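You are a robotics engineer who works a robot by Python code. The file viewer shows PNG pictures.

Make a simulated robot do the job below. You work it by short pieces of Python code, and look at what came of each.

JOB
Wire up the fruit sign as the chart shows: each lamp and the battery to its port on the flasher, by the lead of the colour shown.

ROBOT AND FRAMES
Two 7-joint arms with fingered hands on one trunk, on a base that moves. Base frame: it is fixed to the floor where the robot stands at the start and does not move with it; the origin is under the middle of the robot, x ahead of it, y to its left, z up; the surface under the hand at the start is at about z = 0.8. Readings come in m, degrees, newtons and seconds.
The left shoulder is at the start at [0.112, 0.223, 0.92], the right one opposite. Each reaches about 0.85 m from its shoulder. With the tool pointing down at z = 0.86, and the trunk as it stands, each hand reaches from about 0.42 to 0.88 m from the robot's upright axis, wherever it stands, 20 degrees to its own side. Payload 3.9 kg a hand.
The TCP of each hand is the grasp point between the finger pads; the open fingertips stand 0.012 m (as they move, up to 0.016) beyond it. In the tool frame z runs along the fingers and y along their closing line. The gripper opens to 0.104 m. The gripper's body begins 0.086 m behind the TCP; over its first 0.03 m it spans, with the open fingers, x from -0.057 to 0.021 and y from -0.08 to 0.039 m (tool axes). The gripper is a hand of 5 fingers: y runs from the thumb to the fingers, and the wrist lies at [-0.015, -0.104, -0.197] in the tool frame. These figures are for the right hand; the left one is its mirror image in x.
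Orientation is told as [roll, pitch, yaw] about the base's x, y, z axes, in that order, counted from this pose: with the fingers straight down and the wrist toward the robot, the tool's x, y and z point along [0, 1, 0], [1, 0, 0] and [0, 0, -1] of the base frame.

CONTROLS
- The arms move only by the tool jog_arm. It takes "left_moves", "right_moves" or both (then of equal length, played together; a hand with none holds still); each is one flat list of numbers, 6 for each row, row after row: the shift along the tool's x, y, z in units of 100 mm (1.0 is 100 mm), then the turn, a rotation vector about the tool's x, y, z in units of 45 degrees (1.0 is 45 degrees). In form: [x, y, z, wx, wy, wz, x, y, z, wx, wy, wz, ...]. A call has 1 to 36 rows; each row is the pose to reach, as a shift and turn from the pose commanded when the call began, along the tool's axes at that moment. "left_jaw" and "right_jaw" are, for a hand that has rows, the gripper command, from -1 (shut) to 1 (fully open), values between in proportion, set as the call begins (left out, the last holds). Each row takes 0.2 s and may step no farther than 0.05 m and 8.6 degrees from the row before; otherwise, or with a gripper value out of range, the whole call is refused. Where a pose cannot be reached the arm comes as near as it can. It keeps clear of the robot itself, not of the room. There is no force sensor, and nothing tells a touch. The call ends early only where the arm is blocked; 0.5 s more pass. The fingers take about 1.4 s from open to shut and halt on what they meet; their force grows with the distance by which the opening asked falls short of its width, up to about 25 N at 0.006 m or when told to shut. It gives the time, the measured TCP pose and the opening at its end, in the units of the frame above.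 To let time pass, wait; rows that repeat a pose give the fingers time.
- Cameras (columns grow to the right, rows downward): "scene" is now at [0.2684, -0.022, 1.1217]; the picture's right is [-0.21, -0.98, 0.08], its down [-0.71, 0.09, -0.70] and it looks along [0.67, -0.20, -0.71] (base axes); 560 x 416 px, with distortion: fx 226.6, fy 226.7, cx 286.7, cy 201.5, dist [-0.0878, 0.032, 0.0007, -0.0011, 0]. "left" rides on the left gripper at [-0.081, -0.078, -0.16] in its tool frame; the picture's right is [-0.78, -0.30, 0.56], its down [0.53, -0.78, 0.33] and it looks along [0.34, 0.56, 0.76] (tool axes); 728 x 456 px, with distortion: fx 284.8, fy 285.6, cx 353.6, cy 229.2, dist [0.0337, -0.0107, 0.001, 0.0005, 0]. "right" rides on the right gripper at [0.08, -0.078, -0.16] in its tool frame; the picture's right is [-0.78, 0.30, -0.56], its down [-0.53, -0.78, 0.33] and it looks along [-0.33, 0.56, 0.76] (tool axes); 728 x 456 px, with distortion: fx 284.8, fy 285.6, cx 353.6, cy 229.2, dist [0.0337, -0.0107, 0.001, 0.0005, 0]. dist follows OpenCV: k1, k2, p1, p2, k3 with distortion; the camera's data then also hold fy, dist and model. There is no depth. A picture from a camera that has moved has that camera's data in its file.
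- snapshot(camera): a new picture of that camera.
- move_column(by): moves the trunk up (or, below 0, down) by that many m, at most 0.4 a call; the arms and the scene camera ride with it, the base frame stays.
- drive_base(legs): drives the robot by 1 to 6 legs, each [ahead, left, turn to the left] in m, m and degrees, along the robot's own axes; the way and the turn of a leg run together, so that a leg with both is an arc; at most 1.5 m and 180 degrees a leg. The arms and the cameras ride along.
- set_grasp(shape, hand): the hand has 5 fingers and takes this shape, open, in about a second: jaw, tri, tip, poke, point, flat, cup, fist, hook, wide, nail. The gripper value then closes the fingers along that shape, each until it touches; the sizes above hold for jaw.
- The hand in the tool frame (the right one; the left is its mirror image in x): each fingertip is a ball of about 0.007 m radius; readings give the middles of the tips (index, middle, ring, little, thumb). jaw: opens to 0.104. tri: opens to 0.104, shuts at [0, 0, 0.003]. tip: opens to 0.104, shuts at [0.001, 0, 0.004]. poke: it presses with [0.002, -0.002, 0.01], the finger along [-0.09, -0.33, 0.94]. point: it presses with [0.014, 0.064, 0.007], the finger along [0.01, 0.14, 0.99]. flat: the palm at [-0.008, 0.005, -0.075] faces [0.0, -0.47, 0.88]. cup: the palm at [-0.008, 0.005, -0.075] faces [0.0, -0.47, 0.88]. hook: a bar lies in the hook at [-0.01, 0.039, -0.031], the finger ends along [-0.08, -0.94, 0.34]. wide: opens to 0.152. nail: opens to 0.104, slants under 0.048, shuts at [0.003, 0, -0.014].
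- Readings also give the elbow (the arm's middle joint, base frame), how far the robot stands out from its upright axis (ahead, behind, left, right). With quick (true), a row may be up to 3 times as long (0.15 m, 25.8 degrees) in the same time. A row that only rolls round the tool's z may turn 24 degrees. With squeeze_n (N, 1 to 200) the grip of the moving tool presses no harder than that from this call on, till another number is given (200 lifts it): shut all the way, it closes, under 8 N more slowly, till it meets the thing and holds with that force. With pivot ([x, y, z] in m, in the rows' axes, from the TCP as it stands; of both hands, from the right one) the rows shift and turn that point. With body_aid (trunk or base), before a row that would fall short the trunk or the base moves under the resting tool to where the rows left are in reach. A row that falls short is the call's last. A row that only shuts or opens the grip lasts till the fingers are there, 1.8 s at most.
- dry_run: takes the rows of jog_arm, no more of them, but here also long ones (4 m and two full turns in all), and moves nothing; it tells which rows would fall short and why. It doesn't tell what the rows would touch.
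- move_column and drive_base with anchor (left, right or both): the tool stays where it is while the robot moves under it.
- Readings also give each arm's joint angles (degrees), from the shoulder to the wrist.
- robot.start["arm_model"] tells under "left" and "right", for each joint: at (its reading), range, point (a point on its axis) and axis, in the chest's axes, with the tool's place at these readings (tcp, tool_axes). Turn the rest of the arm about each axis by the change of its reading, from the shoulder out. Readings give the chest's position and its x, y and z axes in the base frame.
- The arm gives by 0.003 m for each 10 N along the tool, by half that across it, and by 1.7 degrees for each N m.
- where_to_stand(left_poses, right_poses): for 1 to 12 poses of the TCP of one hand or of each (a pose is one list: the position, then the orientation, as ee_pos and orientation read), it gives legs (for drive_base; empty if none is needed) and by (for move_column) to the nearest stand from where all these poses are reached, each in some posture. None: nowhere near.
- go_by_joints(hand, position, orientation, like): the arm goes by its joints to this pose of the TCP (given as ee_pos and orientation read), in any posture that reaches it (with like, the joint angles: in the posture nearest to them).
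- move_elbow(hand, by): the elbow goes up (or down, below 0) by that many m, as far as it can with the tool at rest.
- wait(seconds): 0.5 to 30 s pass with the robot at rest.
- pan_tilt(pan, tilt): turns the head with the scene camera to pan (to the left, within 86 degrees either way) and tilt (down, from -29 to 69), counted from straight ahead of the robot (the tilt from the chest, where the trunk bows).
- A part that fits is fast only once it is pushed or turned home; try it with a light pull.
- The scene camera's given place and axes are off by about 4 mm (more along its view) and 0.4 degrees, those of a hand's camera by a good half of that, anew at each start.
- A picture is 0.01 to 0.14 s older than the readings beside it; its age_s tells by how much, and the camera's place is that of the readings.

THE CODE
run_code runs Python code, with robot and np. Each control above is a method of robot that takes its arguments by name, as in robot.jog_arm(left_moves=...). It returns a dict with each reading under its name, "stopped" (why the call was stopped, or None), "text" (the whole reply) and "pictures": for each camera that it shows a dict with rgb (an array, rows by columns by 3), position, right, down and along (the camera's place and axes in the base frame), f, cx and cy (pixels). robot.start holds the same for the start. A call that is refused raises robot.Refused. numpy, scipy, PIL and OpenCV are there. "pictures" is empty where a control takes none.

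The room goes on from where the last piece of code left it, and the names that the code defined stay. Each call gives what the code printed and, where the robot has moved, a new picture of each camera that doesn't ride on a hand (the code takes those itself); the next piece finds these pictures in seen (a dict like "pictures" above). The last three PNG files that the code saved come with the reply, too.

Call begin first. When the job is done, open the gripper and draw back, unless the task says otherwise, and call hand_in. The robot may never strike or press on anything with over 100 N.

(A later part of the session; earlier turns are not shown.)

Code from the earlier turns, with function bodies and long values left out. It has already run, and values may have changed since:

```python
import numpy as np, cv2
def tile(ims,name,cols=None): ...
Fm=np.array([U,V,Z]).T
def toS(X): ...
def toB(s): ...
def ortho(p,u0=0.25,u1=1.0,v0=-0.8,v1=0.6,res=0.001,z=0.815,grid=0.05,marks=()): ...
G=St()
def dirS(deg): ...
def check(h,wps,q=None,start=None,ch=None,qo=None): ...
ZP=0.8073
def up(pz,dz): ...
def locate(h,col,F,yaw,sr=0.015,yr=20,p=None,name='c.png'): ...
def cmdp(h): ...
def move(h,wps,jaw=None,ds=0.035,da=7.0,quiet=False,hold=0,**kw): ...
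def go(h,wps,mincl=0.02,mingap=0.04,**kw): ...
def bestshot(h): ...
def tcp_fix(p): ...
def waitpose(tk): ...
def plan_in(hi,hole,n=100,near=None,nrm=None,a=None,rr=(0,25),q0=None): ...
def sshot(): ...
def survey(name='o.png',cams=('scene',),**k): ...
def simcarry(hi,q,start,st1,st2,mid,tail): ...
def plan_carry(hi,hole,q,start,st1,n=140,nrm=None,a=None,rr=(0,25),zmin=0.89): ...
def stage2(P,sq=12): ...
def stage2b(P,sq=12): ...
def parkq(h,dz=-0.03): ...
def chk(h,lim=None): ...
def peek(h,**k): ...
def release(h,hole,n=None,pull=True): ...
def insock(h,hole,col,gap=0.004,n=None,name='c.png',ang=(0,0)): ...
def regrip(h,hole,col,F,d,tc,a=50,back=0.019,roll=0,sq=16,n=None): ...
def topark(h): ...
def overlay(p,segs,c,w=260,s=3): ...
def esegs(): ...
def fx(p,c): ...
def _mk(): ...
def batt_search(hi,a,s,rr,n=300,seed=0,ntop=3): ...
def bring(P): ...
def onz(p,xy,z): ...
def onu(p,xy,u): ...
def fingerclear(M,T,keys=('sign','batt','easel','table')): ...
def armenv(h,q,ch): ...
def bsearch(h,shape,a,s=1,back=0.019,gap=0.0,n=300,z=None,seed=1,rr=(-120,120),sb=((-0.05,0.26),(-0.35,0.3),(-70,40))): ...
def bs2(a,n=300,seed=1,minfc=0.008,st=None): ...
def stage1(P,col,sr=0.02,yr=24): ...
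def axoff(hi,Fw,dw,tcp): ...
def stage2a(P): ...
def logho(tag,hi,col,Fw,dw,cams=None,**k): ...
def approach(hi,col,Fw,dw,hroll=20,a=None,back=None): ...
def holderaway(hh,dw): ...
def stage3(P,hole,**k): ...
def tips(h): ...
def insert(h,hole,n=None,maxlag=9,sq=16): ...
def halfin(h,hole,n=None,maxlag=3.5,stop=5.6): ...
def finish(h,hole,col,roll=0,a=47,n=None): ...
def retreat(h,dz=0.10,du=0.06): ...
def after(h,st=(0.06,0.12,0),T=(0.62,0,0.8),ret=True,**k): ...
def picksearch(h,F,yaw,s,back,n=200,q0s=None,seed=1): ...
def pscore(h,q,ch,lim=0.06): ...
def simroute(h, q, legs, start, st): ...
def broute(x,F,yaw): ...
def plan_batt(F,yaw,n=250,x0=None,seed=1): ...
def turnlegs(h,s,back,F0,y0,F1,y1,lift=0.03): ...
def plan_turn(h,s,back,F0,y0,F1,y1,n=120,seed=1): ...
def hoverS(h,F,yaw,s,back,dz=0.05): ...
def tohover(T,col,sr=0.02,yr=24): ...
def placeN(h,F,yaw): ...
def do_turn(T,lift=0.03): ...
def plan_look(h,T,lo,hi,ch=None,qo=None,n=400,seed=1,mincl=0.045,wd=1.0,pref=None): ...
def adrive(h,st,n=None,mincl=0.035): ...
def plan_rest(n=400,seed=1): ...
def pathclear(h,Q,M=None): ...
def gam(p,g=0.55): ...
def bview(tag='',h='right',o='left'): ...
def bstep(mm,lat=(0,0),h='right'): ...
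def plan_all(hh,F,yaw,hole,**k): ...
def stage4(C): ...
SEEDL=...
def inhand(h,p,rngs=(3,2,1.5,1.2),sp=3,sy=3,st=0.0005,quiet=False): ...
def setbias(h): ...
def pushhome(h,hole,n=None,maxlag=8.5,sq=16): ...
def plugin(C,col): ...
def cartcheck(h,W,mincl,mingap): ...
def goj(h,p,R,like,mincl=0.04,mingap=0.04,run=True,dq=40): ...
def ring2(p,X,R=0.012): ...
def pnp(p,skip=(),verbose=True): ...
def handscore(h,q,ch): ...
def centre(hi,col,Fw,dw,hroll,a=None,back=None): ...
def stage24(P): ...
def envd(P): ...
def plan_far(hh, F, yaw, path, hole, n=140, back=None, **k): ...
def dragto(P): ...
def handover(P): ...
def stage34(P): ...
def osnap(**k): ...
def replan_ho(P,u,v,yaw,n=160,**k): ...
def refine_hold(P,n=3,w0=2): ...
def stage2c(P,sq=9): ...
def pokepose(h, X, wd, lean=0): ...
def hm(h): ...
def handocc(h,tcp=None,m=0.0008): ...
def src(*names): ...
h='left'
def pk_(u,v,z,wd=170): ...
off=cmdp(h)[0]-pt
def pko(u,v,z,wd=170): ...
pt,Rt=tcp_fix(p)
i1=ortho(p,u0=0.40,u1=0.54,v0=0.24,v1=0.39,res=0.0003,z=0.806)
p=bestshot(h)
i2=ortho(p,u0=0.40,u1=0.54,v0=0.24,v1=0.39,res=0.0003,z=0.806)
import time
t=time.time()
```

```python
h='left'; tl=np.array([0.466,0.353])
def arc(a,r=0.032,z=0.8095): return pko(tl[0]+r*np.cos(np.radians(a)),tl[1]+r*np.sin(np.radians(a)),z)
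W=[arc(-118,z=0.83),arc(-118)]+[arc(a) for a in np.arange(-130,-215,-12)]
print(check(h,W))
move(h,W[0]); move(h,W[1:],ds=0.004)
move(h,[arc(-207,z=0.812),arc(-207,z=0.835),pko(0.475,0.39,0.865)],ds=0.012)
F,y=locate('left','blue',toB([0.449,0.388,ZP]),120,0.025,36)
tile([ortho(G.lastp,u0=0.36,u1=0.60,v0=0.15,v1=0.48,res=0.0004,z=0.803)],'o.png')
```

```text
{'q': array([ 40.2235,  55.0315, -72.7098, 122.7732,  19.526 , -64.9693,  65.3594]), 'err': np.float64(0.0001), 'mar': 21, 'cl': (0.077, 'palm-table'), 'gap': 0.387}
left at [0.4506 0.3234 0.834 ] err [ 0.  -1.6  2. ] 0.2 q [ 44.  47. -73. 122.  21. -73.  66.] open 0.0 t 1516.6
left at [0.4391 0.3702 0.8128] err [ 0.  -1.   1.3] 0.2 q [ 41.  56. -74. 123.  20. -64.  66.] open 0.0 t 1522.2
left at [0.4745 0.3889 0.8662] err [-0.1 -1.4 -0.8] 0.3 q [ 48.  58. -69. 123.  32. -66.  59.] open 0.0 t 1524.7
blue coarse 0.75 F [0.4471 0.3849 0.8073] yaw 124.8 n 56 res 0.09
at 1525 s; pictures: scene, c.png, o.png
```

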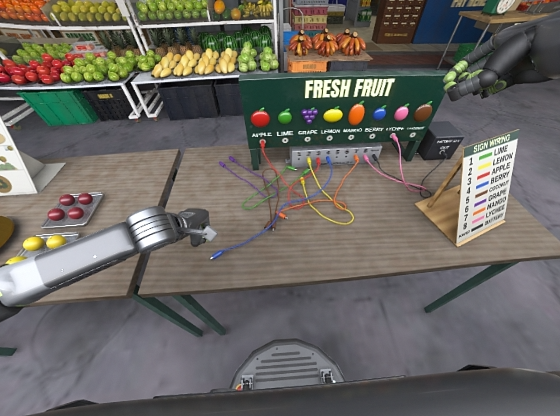

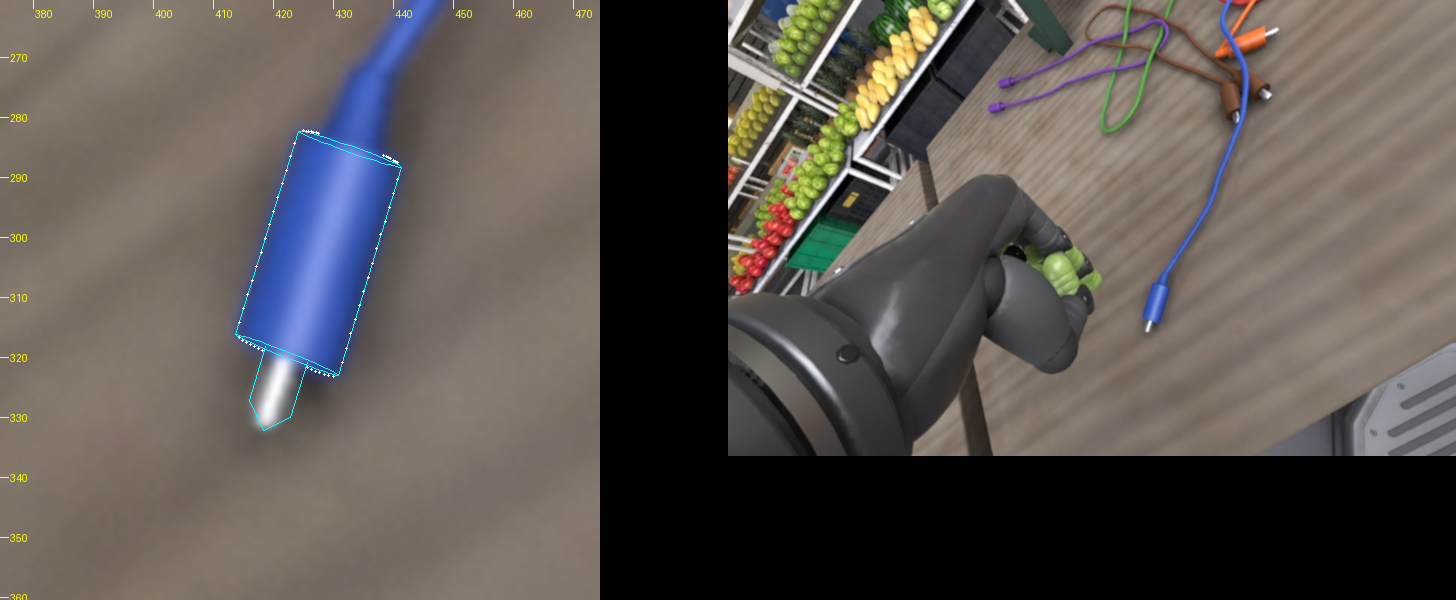

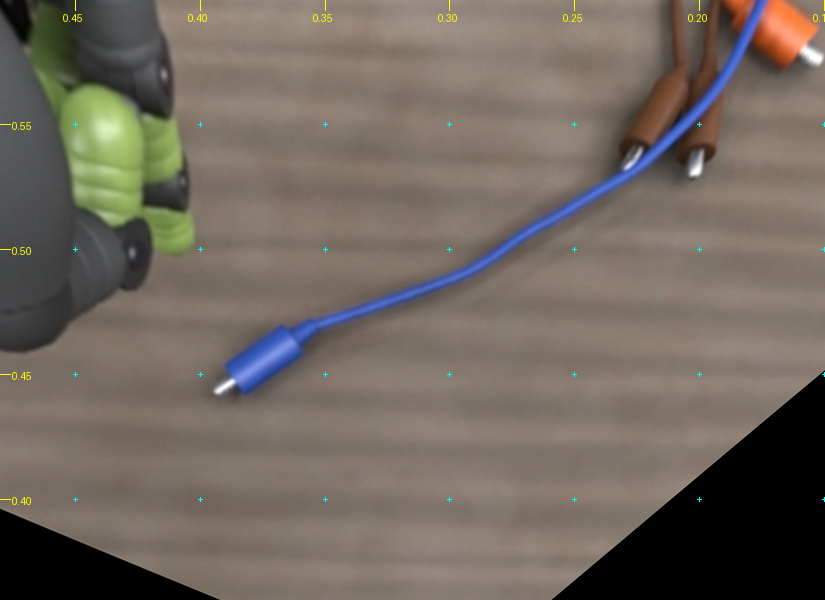

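```python
go('left',up(cmdp('left'),0.10),quiet=True); topark('left')
P=plan_all('left',F,y,'berry',seeds=SEEDL+[[-0.058,0.276,1.1,0.475,0.36,0.891,112,21]],ur=(0.475,0.66))
print(P['st'],toS(P['Fh']),P['yh'])
```

```text
reach left [ 70.  81. -38. 130.  75. -73.  94.] ((0.1891, 'table'), 0.382, 12) elbow off 0.004
    at [0.474 0.46  1.2  ] [ 70.  82. -38. 130.  76. -73.  94.] t 1528.5
handover stand [-0.067  0.299  1.713] at [0.475 0.374 0.898] yaw 124 hroll 26 score 0.91
     left [ 70.  18. -89.  90.  32. -95. 106.] (0.109, 'palm-table')
     left [ 66.  16. -91.  84.  28. -89. 108.] (0.059, 'palm-table')
     left [ 69.  18. -89.  89.  31. -94. 107.] (0.099, 'palm-table')
     left [ 74.  15. -76.  71.  59. -91.  85.] (0.139, 'palm-table')
     right [ 56.  27. -64.  58. -25.  47. 122.] (0.114, 'wrist-table')
     right [ 53.  20. -65.  56. -26.  43. 119.] (0.081, 'wrist-table')
carry: stand [0.052 0.277 1.678] roll 0 mid [0.583 0.099 0.961] 10 score 0.93
     right [ 31.  14. -29.  99. -31. -81. 127.] (0.169, 'fore-table')
     right [ 17.  16. -34. 121. -39. -93. 127.] (0.142, 'fore-table')
     right [ 35.  32. -13.  79. -15. -60. 126.] (0.132, 'palm-easel')
     right [ 52.  24. -18.  48. -23. -46. 130.] (0.07, 'palm-sign')
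(-0.06652156069231294, 0.29914488796453187, 1.7125278681694684) [0.475  0.3743 0.8977] 123.75868277119692
at 1529 s; pictures: scene
```

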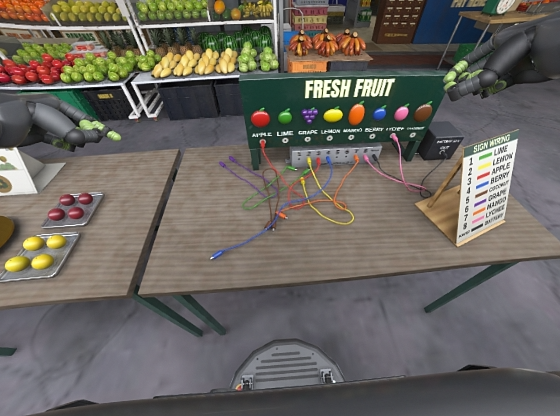

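```python
stage1(P,'blue',0.02,20)
```

```text
sweep (0.265, 'right palm-easel')
base [-0.068  0.295  2.   ] t 1530.8
  reach left [  67.   21.  -78.   96.   31. -102.   99.] ((0.1103, 'table'), 0.258, 12) elbow off 0.029
    at [0.44  0.399 0.905] [  68.   22.  -79.   97.   32. -103.   99.] t 1541.2
left at [0.44   0.4001 0.8445] err [1.9 1.4 0.7] 0.3 q [ 62.  21. -82.  92.  27. -96. 101.] open 0.0258 t 1542.0
blue coarse 0.78 F [0.4455 0.3845 0.8073] yaw 124.7 n 56 res 0.04
at 1542 s; pictures: scene, c.png
```

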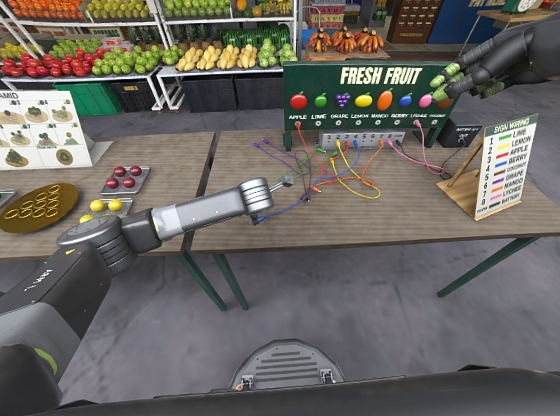

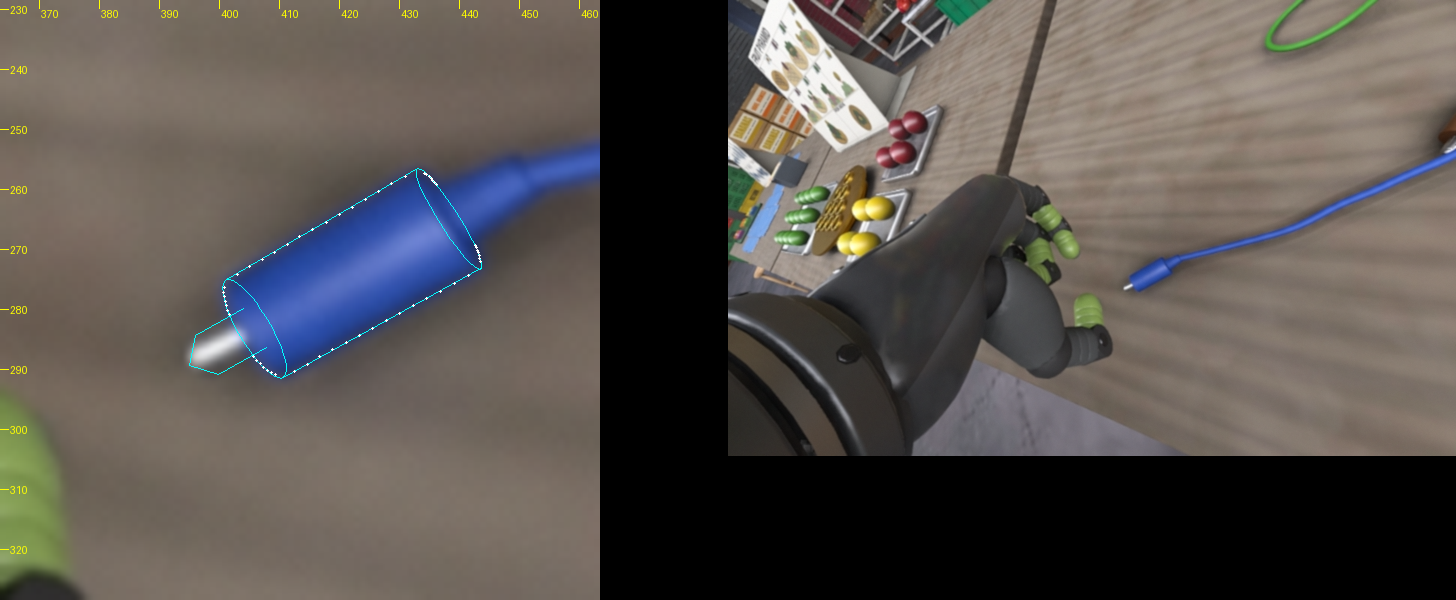

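```python
P['yh']=118
stage2a(P); stage2c(P)
```

```text
near: F [0.4458 0.3841 0.8073] 124.8 res 0.07 n 52 off [-2.2 -0.6  0.3]
  closed: heights -0.2 0.2 open 0.0092 back 7.1 res 0.03 n 34
  inhand dx [-0.3 -0.2 -0. ] rot [-0.3  1.5] n 43 res 0.03 open 0.0091
left at [0.4715 0.3653 0.8847] err [-0.3 -3.3 -0.7] 0.3 q [ 69.  14. -70.  68.  54. -92.  75.] open 0.0086 t 1551.2
  inhand dx [-0.6  0.5 -0.2] rot [-1.8 -0.7] n 44 res 0.06 open 0.0086
  bring gap 30.1
  reach right [ 52.  31. -60.  70. -33.  36. 132.] ((0.1527, 'table'), -0.01, 5) elbow off 0.013
    at [0.497 0.292 0.971] [ 54.  32. -63.  70. -28.  35. 130.] t 1555.4
  fit2 F [0.474  0.3728 0.8968] dF [-1.  -0.2 -0.4] yaw 117.4 pitch 0.5 n [36, 19] res 0.07 shifts [ 0.1  0.1  0.1 -0.2]
  gap 23.2
   near back 44.3 up -15.4 y 0.1 a 56.8 yaw -0.1 idx [ 8.3 19.5  4.3] mid [-8.5 20.4  4.5] th [  0.  -20.4   2.3] t 1558.8
  gap 4.2
  spread of estimates [0.6 0.2 0.3]
   fine back 19.4 up -0.5 y -0.7 a 55.9 yaw 1.1 idx [ 8.3 19.5  4.3] mid [-8.5 20.4  4.5] th [  0.  -20.4   2.3] t 1560.8
   fine back 18.8 up -0.6 y 0.0 a 56.1 yaw 1.3 idx [ 8.3 19.5  4.3] mid [-8.5 20.4  4.5] th [  0.  -20.4   2.3] t 1561.3
  closed idx [ 9.3 10.3  3.4] mid [-9.  10.   4.7] th [ -0.1 -13.2   2.7] t 1563.3
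   free back 18.8 up 0.6 y 0.8 a 61.7 yaw 0.3 idx [ 9.3 10.3  3.4] mid [-9.1  8.5  4.5] th [  0.5 -12.1   3.5] t 1567.0
   free back 18.7 up 0.6 y 0.8 a 62.2 yaw 0.0 idx [ 9.3 10.3  3.4] mid [-9.1  8.5  4.5] th [  0.5 -12.1   3.5] t 1568.1
  inhand dx [-0.1 -0.  -0.1] rot [ 0.  -0.4] n 38 res 0.04 open 0.0067
   more back 19.0 up 0.2 y 1.0 a 62.0 yaw 0.2 idx [ 9.3 10.3  3.4] mid [-9.1  8.5  4.5] th [  0.5 -12.1   3.5] t 1568.7
   more back 18.4 up 1.0 y 0.7 a 62.4 yaw 0.1 idx [ 9.3 10.3  3.4] mid [-9.1  8.5  4.5] th [  0.5 -12.1   3.5] t 1569.2
  inhand dx [-0.1 -0.  -0.1] rot [ 0.2 -0.4] n 38 res 0.06 open 0.0067
at 1569 s; pictures: scene, pick.png, c.png, ho.png
```

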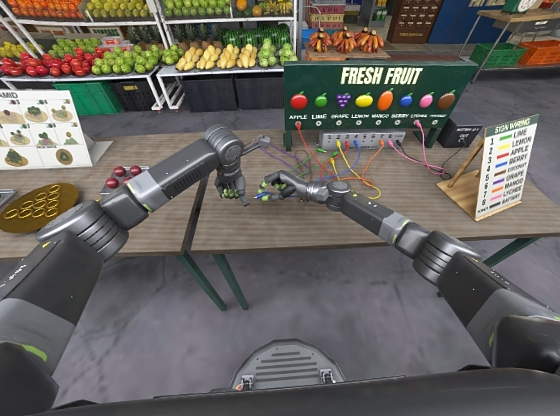

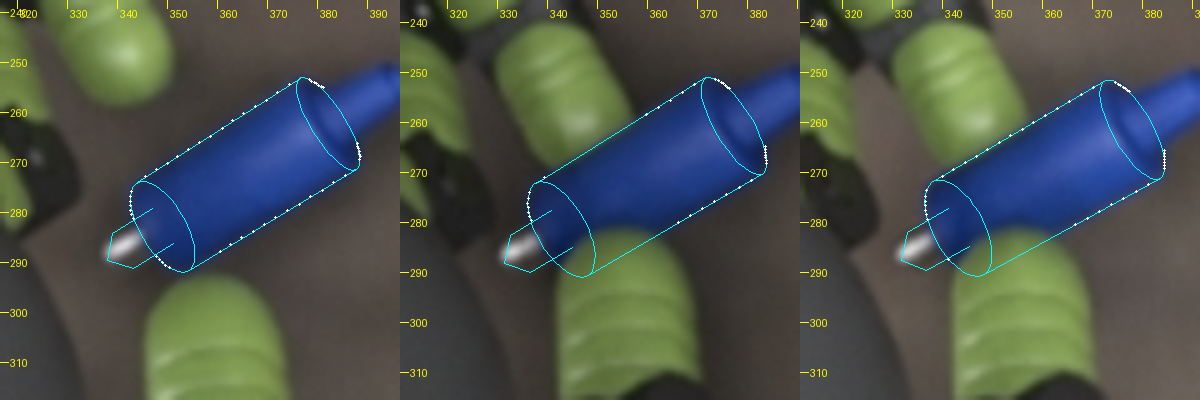

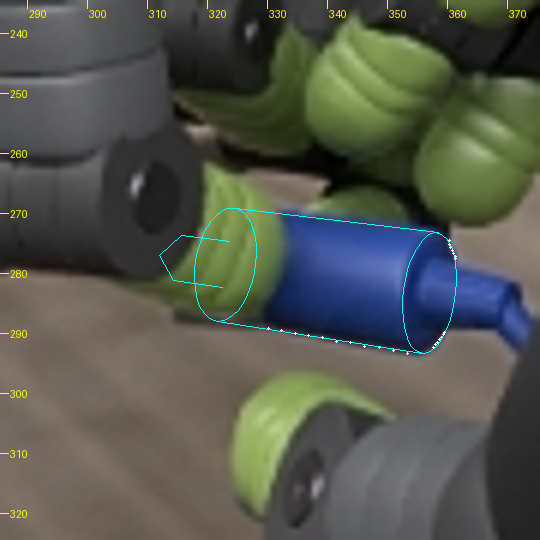

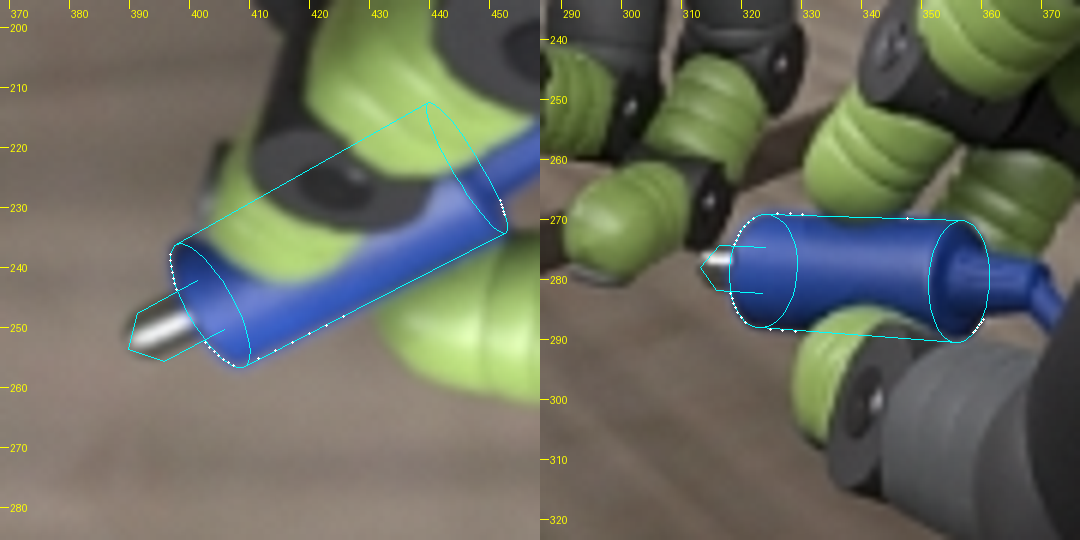

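```python
C=stage3(P,'berry',zmin=0.95); G.C=C
assert C['sc']>0.45
stage4(C)
```

```text
reach left [ 70.  82. -37. 132.  76. -73.  95.] ((0.1903, 'table'), 0.177, 12) elbow off 0.003
    at [0.345 0.579 1.198] [ 68.  82. -37. 132.  75. -72.  95.] t 1574.0
  inhand dx [-0.2  0.1 -0.2] rot [-0.6 -1.4] n 39 res 0.07 open 0.0068
carry: stand [0.042 0.215 1.623] roll 0 mid [0.592 0.102 0.95 ] 42 score 0.88
     right [ 45.  48. -55.  98.  -0. -44. 141.] (0.159, 'flange-table')
     right [ 35.  45. -57. 120. -13. -65. 145.] (0.159, 'flange-table')
     right [ 47.  41. -46.  80. -10. -69. 152.] (0.133, 'palm-easel')
     right [ 58.  28. -49.  50. -14. -54. 153.] (0.073, 'palm-sign')
  carry check {'q': array([ 43.8074,  45.7594, -56.1887,  94.8017,  -0.3811, -44.3111, 140.6505]), 'err': np.float64(0.0), 'mar': 31, 'cl': (0.087, 'flange-table'), 'gap': 0.347}
  inhand dx [-0.2  0.4 -0.4] rot [-1.9 -2.3] n 39 res 0.07 open 0.0074
  inhand dx [-0.1  0.3 -0.2] rot [-2.5 -1.6] n 39 res 0.07 open 0.0071
  inhand dx [-0.   0.4 -0.3] rot [-3.2 -1.7] n 38 res 0.07 open 0.007
  inhand dx [0.1 0.  0. ] rot [-4.5 -1. ] n 38 res 0.05 open 0.006
  t 1582.8 [ 44.  46. -55.  95.   0. -45. 140.]
  base [-0.014  0.256  1.8  ] [ 38.  45. -55. 107.  -6. -55. 143.] pred [ 39.  46. -55. 110.  -6. -57. 143.] (0.241, 'palm-sign') tcp [0.577 0.087 0.95 ] 
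  base [0.046 0.216 1.3  ] [ 34.  43. -57. 118. -12. -66. 144.] pred [ 35.  43. -57. 120. -13. -67. 144.] (0.236, 'elbow-easel') tcp [0.578 0.087 0.948] 
  inhand dx [-0.3 -0.1  0.1] rot [-4.9 -2.6] n 39 res 0.05 open 0.0072
  carry check {'q': array([ 51.3986,  28.8557, -47.1795,  55.0515, -20.0203, -57.0042, 158.9841]), 'err': np.float64(0.0001), 'mar': 13, 'cl': (0.101, 'palm-sign'), 'gap': 0.394}
  inhand dx [-0.3 -0.1  0.1] rot [-4.4 -3. ] n 39 res 0.08 open 0.0072
  inhand dx [-0.3 -0.1  0.1] rot [-5.6 -2.4] n 39 res 0.08 open 0.0072
  inhand dx [-0.3 -0.1  0.1] rot [-5.2 -3.2] n 39 res 0.09 open 0.0072
  inhand dx [-0.3 -0.1  0.1] rot [-5.1 -2.6] n 39 res 0.08 open 0.0072
  inhand dx [-0.3 -0.1  0.1] rot [-5.  -2.8] n 39 res 0.08 open 0.0072
  t 1596.6 [ 51.  29. -46.  56. -21. -57. 158.]
   aligned gap 13.2 tip [0.2 0.4] dir [-0.1 -0.7] lag [ 1.4 -0.2 -1.2] slip [-0.3 -0.1  0.1] [-5.5 -2.5] holes 4 n 39 open 0.0072
  q [ 53.  26. -46.  51. -21. -55. 158.] (0.087, 'palm-sign') idx [8.4 9.7 3.8] mid [-9.5  9.   2.8] th [ -0.2 -12.1   3.4] t 1599.2
at 1599 s; pictures: scene, carry.png, c.png
```

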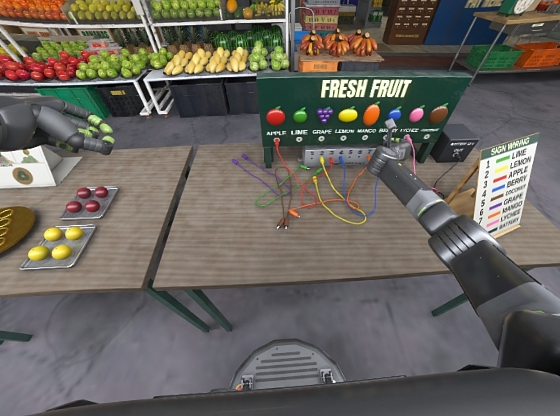

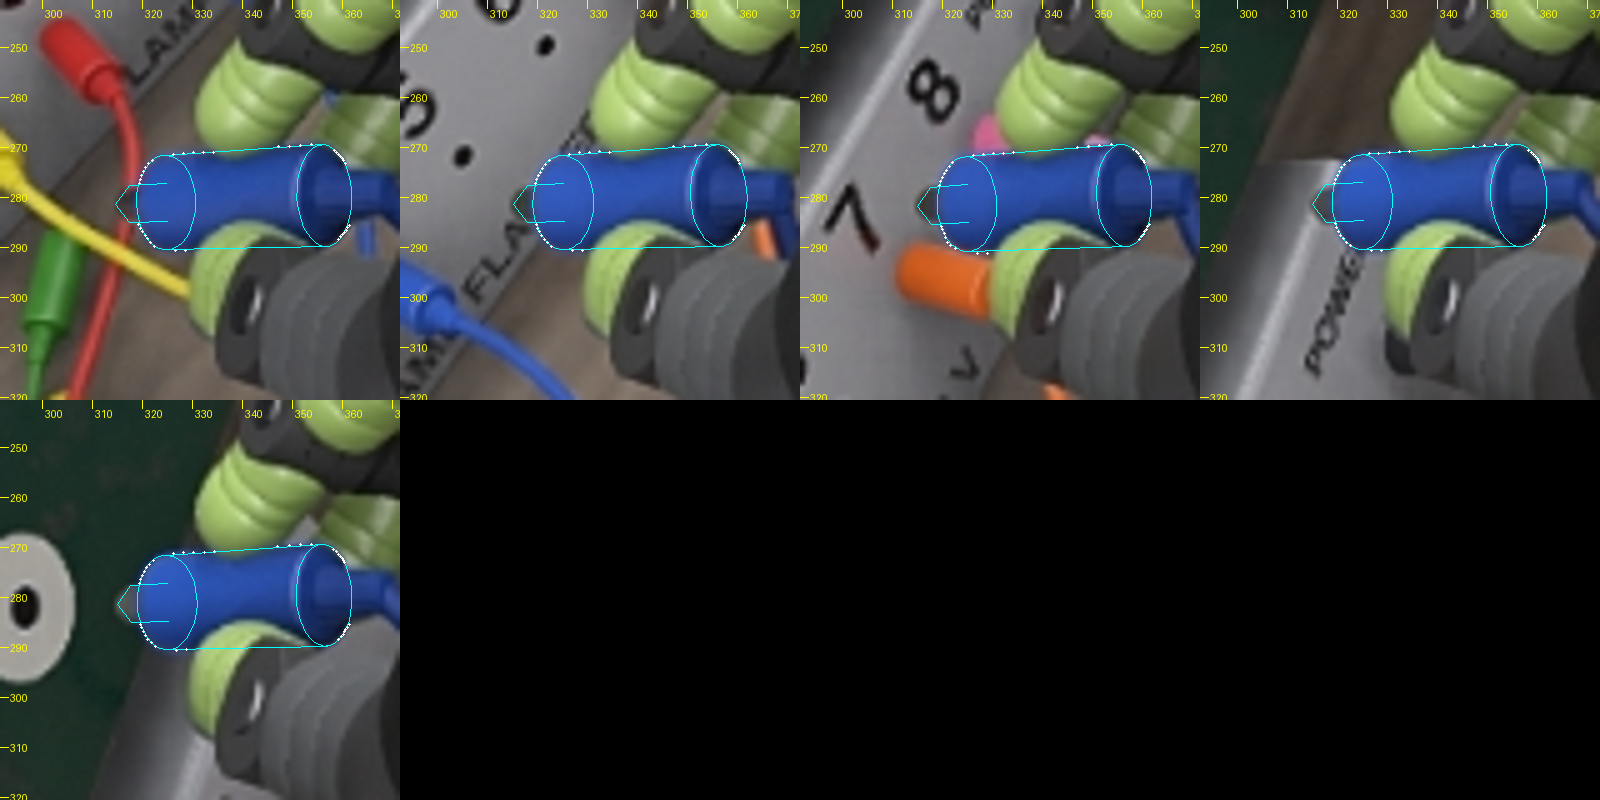

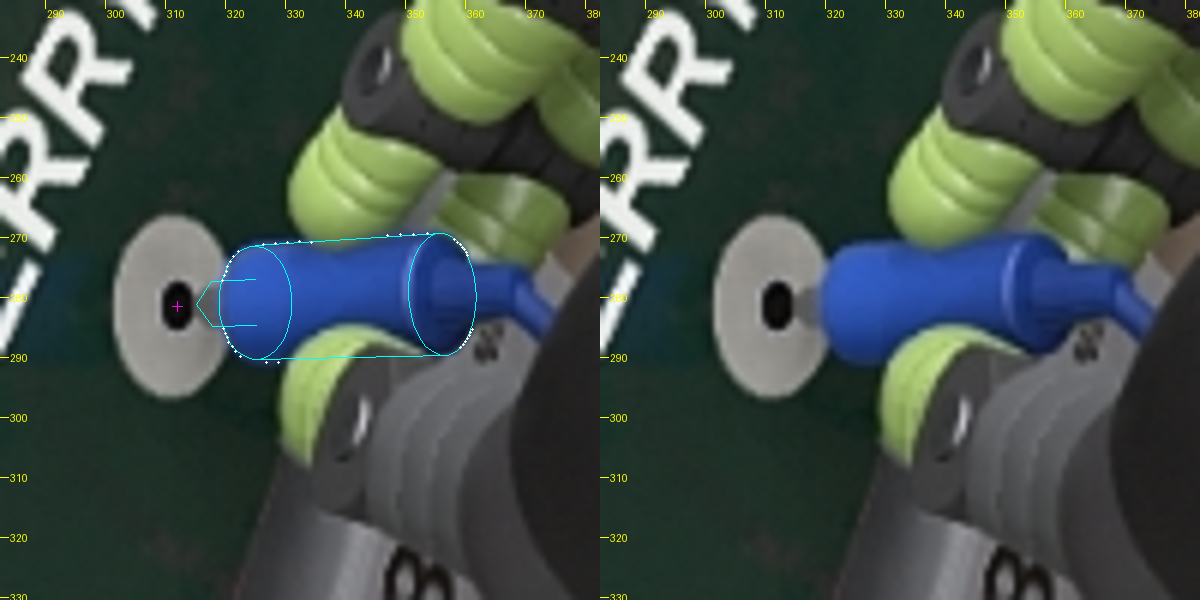

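```python
print(G.held['right']['a']); plugin(C,'blue')
```

```text
62.07685993454236
   start gap 13.2 tip [0.2 0.4] dir [-0.1 -0.7] lag [ 1.4 -0.2 -1.2] slip [-0.3 -0.1  0.1] [-5.4 -2.6] holes 4 n 39 open 0.0072
   +1.2 gap 12.5 tip [-0.7  0.1] dir [-0.  -0.7] lag [ 0.9 -1.  -1.3] slip [-0.3 -0.1  0.1] [-5.4 -2.6] holes 4 n 39 open 0.0072
   +1.2 gap 11.5 tip [ 0.1 -0. ] dir [-0.  -0.7] lag [ 0.7 -0.5 -1.4] slip [-0.4 -0.1  0.1] [-5.5 -2.6] holes 4 n 39 open 0.0072
   +1.2 gap 9.5 tip [-0.6  0.8] dir [-0.2 -1. ] lag [ 1.6 -1.1 -0.4] slip [-0.3 -0.1  0.1] [-5.7 -2.4] holes 4 n 39 open 0.0072
   +1.2 gap 8.5 tip [-0.1  0.5] dir [ 0.7 -1.2] lag [ 1.6 -1.1 -0.6] slip [-0.5 -0.1  0.1] [-5.9 -3.4] holes 4 n 39 open 0.0073
   +1.2 gap 8.2 tip [-0.2  0.5] dir [ 1.5 -1.5] lag [ 0.8 -1.6 -0.4] slip [-0.7 -0.2  0.1] [-6.2 -4.1] holes 4 n 38 open 0.0073
   +1.2 gap 7.2 tip [-0.2  0.4] dir [ 2.4 -1.1] lag [ 0.7 -1.7 -1. ] slip [-0.8  0.1 -0.1] [-5.8 -5. ] holes 4 n 38 open 0.0066
   +1.5 gap 6.8 tip [-0.1  0.6] dir [ 2.4 -1.3] lag [-0.3 -1.7 -0.7] slip [-0.9  0.1 -0.1] [-6. -5.] holes 4 n 38 open 0.0064
   +1.5 gap 6.2 tip [-0.   0.4] dir [ 2.1 -1.7] lag [-0.8 -1.3 -0.7] slip [-1.2  0.3 -0.1] [-6.4 -4.8] holes 4 n 38 open 0.0064
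   +1.5 gap 5.4 tip [-0.   0.5] dir [ 1.6 -0.2] lag [-1.2 -1.  -1.4] slip [-1.5  0.3 -0.2] [-4.9 -4.3] holes 4 n 37 open 0.0064
   +1.5 gap 4.9 tip [-0.   0.4] dir [ 2.8 -3. ] lag [-2.1 -1.3 -0.4] slip [-1.6  0.5 -0.3] [-7.7 -5.5] holes 4 n 38 open 0.005
   +1.5 gap 4.9 tip [-0.   0.4] dir [ 2.7 -3.2] lag [-3.5 -1.3 -0.2] slip [-1.6  0.5 -0.3] [-8.  -5.4] holes 4 n 38 open 0.005
   +1.5 gap 4.3 tip [0.1 0.3] dir [ 2.6 -3.4] lag [-4.  -1.2 -0.2] slip [-2.1  0.4 -0.2] [-8.2 -5.4] holes 4 n 36 open 0.005
   +1.5 gap 4.2 tip [-0.   0.3] dir [ 3.1 -3. ] lag [-5.2 -1.4 -0.4] slip [-2.3  0.5 -0.3] [-7.7 -6. ] holes 4 n 38 open 0.0046
   +1.5 gap 3.9 tip [0.  0.3] dir [ 3.5 -2.4] lag [-5.8 -1.6 -0.7] slip [-2.8  0.4 -0.3] [-7.2 -6.3] holes 4 n 37 open 0.0046
   +1.5 gap 3.7 tip [-0.   0.2] dir [ 3.4 -2.8] lag [-6.7 -1.7 -0.6] slip [-3.3  0.4 -0.2] [-7.6 -6.2] holes 4 n 38 open 0.0048
   +1.5 gap 4.0 tip [0.6 1.4] dir [4.3 0. ] lag [-6.6 -1.4 -0.6] slip [-5.2  0.3 -0.2] [-4.7 -7.2] holes 4 n 37 open 0.0056
   +1.5 gap 4.4 tip [1.3 1.9] dir [ 6.6 -0.4] lag [-6.9 -1.1 -0.4] slip [-6.7  0.7 -0.6] [-5.  -9.5] holes 4 n 31 open 0.0066
  too much lag, slip or drift
  NOT home
   -6.7 gap 4.7 tip [1.8 2.8] dir [7.3 1.8] lag [-0.6 -0.7 -0.6] slip [-6.5  0.8 -0.9] [ -3. -10.] holes 4 n 32 open 0.0065
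  in socket berry gap 3.7 tilt(left,up) [ 2.9 -2.5] off [-0.1  0.3] n 56 res 0.14 holes 3
  regrip err [-8.1 -1.3  2.7] 23.0
  in socket berry gap 3.9 tilt(left,up) [ 1.5 -4.8] off [-0.1  0.2] n 56 res 0.08 holes 2
  regrip err [-0.4 -0.4  1. ] 2.9
  in socket berry gap 4.1 tilt(left,up) [ 1.4 -5.9] off [-0.2  0.2] n 56 res 0.08 holes 2
  regrip err [ 0.3 -1.   0.2] 1.1
  in socket berry gap 4.0 tilt(left,up) [ 1.6 -5. ] off [-0.1  0.2] n 56 res 0.08 holes 2
  in socket berry gap 3.8 tilt(left,up) [ 0.3 -3.1] off [-0.   0.1] n 36 res 0.09 holes 2
  in socket berry gap 4.0 tilt(left,up) [-1.2 -0.5] off [0.1 0. ] n 36 res 0.09 holes 2
  in socket berry gap 3.7 tilt(left,up) [0.6 0.8] off [ 0.1 -0. ] n 36 res 0.05 holes 2
  a 43 open 0.0051 [[0.008, 0.0066, 0.0045], [-0.0073, 0.0088, 0.0038]] [0.0005, -0.0125, 0.0033]
   start gap 3.7 tip [0.4 0.2] dir [1.  1.1] lag [ 2.3 -0.4 -0.7] slip [-0.  0. -0.] [ 0.3 -0.4] holes 2 n 35 open 0.0051
   +1.5 gap 3.7 tip [0.3 0.3] dir [0.9 1.1] lag [ 0.9 -0.3 -0.6] slip [-0.2  0.  -0. ] [ 0.4 -0.4] holes 2 n 33 open 0.0051
   +1.5 gap 3.9 tip [0.5 0.7] dir [1.1 1. ] lag [-0.4 -0.4 -0.2] slip [-0.6 -0.1 -0.1] [ 0.3 -0.7] holes 2 n 35 open 0.0051
   +1.5 gap 3.6 tip [0.5 0.4] dir [2.5 0.4] lag [-0.9 -1.1 -0.1] slip [-1.3 -0.2 -0.1] [-0.3 -2. ] holes 2 n 34 open 0.0051
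   +1.5 gap 3.8 tip [0.8 0.7] dir [3.1 0.5] lag [-1.4 -1.   0.4] slip [-2.5 -0.1  0.3] [-0.2 -2.5] holes 2 n 35 open 0.0055
   +1.5 gap 3.8 tip [0.7 1.1] dir [ 3.8 -0.3] lag [-2.7 -1.2  1.2] slip [-2.6 -0.   0.3] [-1.  -3.2] holes 2 n 35 open 0.0056
   +1.5 gap 2.9 tip [0.6 0.3] dir [ 3.7 -1.2] lag [-3.2 -1.3  0.7] slip [-2.8 -0.1  0.2] [-1.8 -3.1] holes 1 n 35 open 0.0057
   +1.5 gap 1.8 tip [0.8 1.4] dir [ 2.8 -0.9] lag [-3.5 -0.8  1.6] slip [-2.9 -0.1  0.2] [-1.5 -2.2] holes 1 n 35 open 0.0061
   +1.5 gap 0.6 tip [0.7 1.5] dir [ 2.4 -0.4] lag [-3.9 -0.6  1.6] slip [-2.8 -0.1  0.2] [-1.1 -1.8] holes 1 n 37 open 0.0061
   +1.5 gap 0.6 tip [0.7 2. ] dir [ 2.2 -0.5] lag [-4.8 -0.7  2.1] slip [-3.4 -0.2  0.3] [-1.  -1.8] holes 1 n 36 open 0.0062
   +1.5 gap -1.8 tip [1.  1.9] dir [2.3 1. ] lag [-5.1 -0.8  1.3] slip [-2.1 -0.5  0.1] [ 0.5 -1.8] holes 1 n 30 open 0.0062
   +1.5 gap -1.6 tip [1.3 2.2] dir [2.7 0.8] lag [-5.7 -0.9  1.9] slip [-3.2 -0.7  0.4] [ 0.2 -2.3] holes 1 n 30 open 0.0058
  home
   -8.5 gap -1.4 tip [2.  3.1] dir [3.  1.9] lag [2.  0.1 2. ] slip [-2.7 -0.3  0.1] [ 0.8 -2.2] holes 1 n 20 open 0.0003
   -2.0 gap -1.0 tip [2.2 4. ] dir [3.5 1.9] lag [2.9 0.1 2.9] slip [-2.  -0.2  0.1] [ 0.8 -2.7] holes 1 n 20 open 0.0
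  light pull: gap -1.4 -> -1.0
   +1.5 gap -1.1 tip [2.5 4. ] dir [3.4 2.3] lag [1.3 0.1 2.9] slip [-1.8 -0.6  0.3] [ 1.2 -2.6] holes 1 n 24 open 0.0
  seated? berry blue gap 1.7 n 56 res 0.28 holes 4
at 1633 s; pictures: scene, c.png, s.png
```

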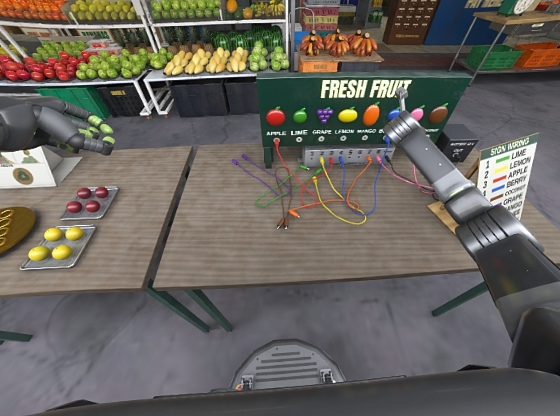

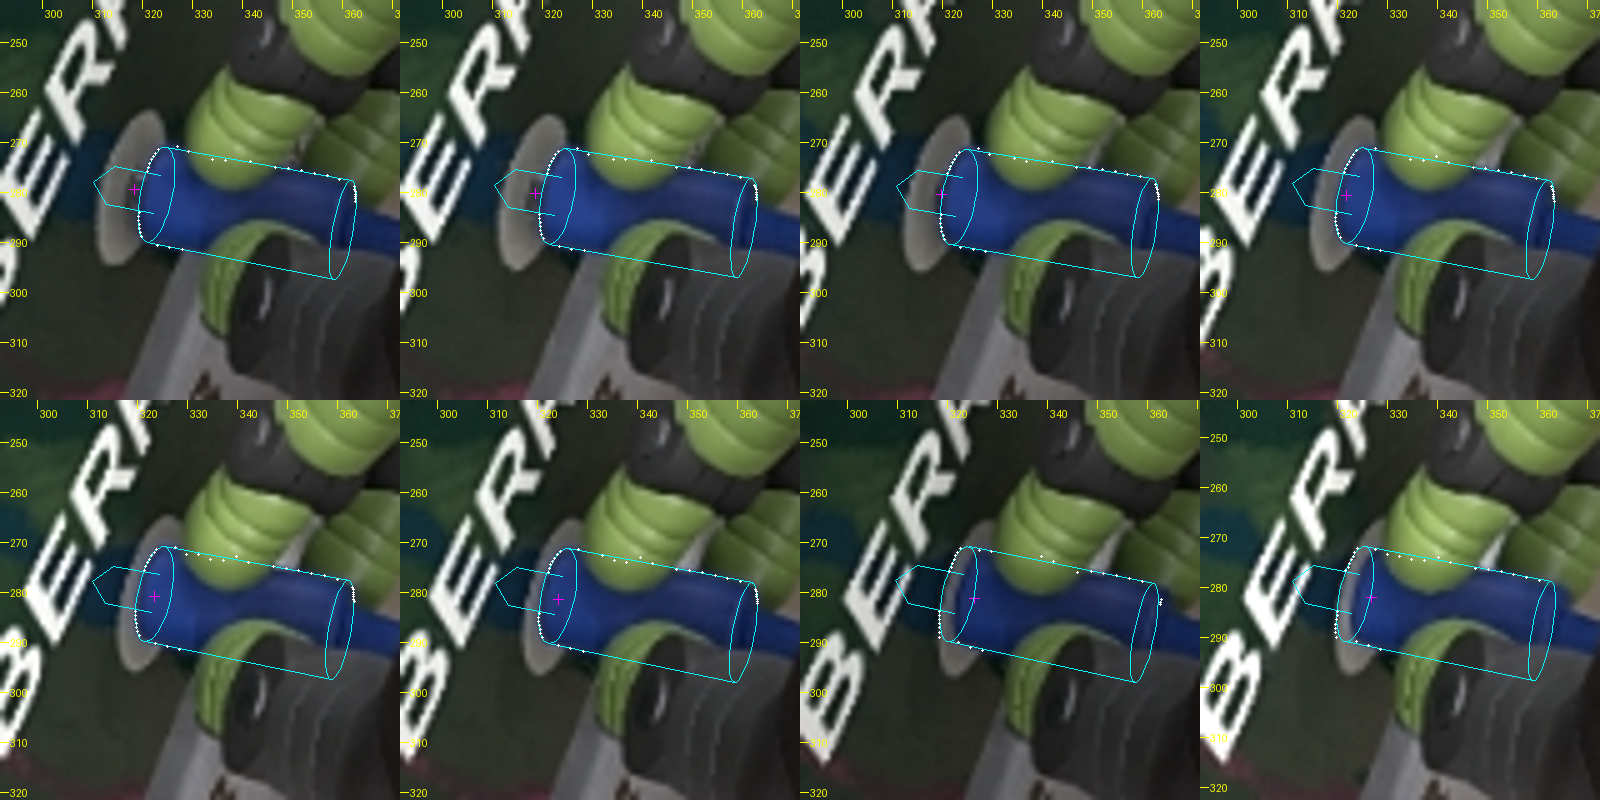

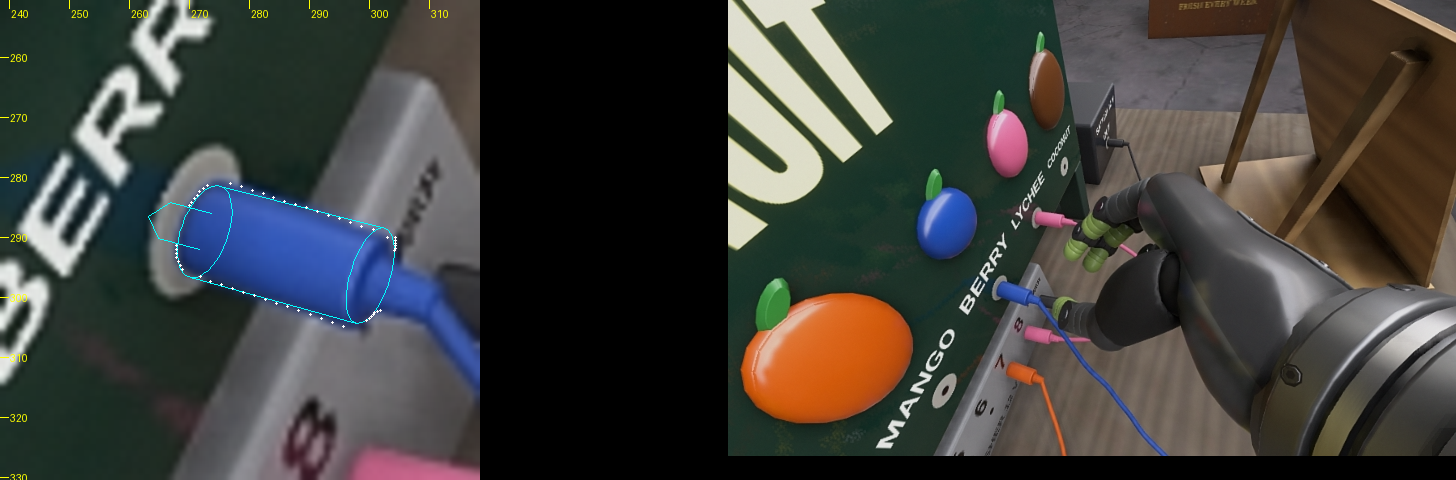

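```python
src('insock','seated','finish','regrip','release')
r_=insock('right','berry','blue',gap=0.001)
```

```text
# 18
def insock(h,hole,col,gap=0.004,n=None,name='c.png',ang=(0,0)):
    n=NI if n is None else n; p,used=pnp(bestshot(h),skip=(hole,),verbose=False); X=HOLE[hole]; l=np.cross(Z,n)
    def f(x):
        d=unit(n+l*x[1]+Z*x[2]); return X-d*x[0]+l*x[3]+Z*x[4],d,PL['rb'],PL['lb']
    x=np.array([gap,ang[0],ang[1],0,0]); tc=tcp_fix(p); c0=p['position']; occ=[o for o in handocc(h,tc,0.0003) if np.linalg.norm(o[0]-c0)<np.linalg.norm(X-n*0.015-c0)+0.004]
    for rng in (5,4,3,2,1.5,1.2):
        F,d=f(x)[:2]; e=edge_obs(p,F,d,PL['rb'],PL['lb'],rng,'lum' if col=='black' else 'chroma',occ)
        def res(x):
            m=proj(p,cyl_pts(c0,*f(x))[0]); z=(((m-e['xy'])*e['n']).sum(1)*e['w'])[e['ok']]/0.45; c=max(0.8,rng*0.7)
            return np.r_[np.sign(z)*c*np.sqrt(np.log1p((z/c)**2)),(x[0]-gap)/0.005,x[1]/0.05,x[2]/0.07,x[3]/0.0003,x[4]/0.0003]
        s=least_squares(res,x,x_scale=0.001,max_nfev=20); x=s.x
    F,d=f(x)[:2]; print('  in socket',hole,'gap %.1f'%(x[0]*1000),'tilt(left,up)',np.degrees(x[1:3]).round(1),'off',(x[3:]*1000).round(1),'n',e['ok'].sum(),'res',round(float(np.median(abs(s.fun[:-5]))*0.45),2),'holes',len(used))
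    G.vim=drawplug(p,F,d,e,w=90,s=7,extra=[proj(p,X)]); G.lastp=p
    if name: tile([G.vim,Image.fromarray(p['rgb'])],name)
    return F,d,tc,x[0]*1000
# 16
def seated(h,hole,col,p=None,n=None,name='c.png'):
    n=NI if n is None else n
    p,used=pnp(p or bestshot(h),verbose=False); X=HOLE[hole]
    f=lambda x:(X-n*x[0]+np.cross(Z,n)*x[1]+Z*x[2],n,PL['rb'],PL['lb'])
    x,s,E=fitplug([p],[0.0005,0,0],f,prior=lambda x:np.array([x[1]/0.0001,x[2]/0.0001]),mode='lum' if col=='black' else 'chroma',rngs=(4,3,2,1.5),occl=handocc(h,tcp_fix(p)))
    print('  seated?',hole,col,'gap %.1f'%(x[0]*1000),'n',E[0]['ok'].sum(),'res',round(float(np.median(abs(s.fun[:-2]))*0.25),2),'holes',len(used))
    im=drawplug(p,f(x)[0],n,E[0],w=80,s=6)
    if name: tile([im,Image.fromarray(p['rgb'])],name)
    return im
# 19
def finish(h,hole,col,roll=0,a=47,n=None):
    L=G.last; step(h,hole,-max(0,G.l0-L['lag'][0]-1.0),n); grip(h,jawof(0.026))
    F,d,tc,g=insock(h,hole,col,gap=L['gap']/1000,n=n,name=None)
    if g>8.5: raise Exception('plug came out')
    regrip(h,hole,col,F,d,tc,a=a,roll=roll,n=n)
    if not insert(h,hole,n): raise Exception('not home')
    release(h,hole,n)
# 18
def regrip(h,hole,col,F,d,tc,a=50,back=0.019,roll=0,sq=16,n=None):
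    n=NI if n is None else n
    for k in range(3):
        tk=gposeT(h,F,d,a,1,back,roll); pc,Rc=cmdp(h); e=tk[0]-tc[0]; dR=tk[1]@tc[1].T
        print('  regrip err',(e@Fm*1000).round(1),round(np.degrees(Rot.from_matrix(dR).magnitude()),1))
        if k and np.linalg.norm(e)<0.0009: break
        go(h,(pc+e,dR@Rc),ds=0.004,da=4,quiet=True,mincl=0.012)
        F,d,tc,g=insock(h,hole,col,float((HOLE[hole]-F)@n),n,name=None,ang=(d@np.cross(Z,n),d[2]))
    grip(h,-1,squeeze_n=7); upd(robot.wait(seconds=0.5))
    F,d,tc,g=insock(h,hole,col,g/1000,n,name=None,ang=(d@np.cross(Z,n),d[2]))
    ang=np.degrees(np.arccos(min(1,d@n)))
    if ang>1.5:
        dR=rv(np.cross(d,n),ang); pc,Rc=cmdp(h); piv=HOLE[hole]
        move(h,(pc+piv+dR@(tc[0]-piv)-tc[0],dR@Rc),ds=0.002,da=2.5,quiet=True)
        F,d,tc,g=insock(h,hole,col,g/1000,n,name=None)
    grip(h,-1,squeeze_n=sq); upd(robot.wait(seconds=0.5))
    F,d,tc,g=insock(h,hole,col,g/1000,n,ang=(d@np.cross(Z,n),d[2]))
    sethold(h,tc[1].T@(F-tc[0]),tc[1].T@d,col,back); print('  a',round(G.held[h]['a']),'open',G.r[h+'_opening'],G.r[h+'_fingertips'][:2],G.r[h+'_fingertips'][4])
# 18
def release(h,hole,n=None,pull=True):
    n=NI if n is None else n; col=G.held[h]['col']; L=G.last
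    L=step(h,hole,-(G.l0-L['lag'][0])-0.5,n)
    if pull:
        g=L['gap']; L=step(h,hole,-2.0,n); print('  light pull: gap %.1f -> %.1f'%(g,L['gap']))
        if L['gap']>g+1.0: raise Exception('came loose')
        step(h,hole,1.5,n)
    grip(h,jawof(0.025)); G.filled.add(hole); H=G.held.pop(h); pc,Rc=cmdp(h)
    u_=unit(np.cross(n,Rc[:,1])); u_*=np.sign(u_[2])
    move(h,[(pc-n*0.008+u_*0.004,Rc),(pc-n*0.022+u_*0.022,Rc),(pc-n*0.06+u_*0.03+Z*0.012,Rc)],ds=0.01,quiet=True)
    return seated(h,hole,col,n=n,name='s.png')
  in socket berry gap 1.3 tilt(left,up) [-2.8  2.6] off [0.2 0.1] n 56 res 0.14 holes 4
at 1633 s; pictures: c.png
```

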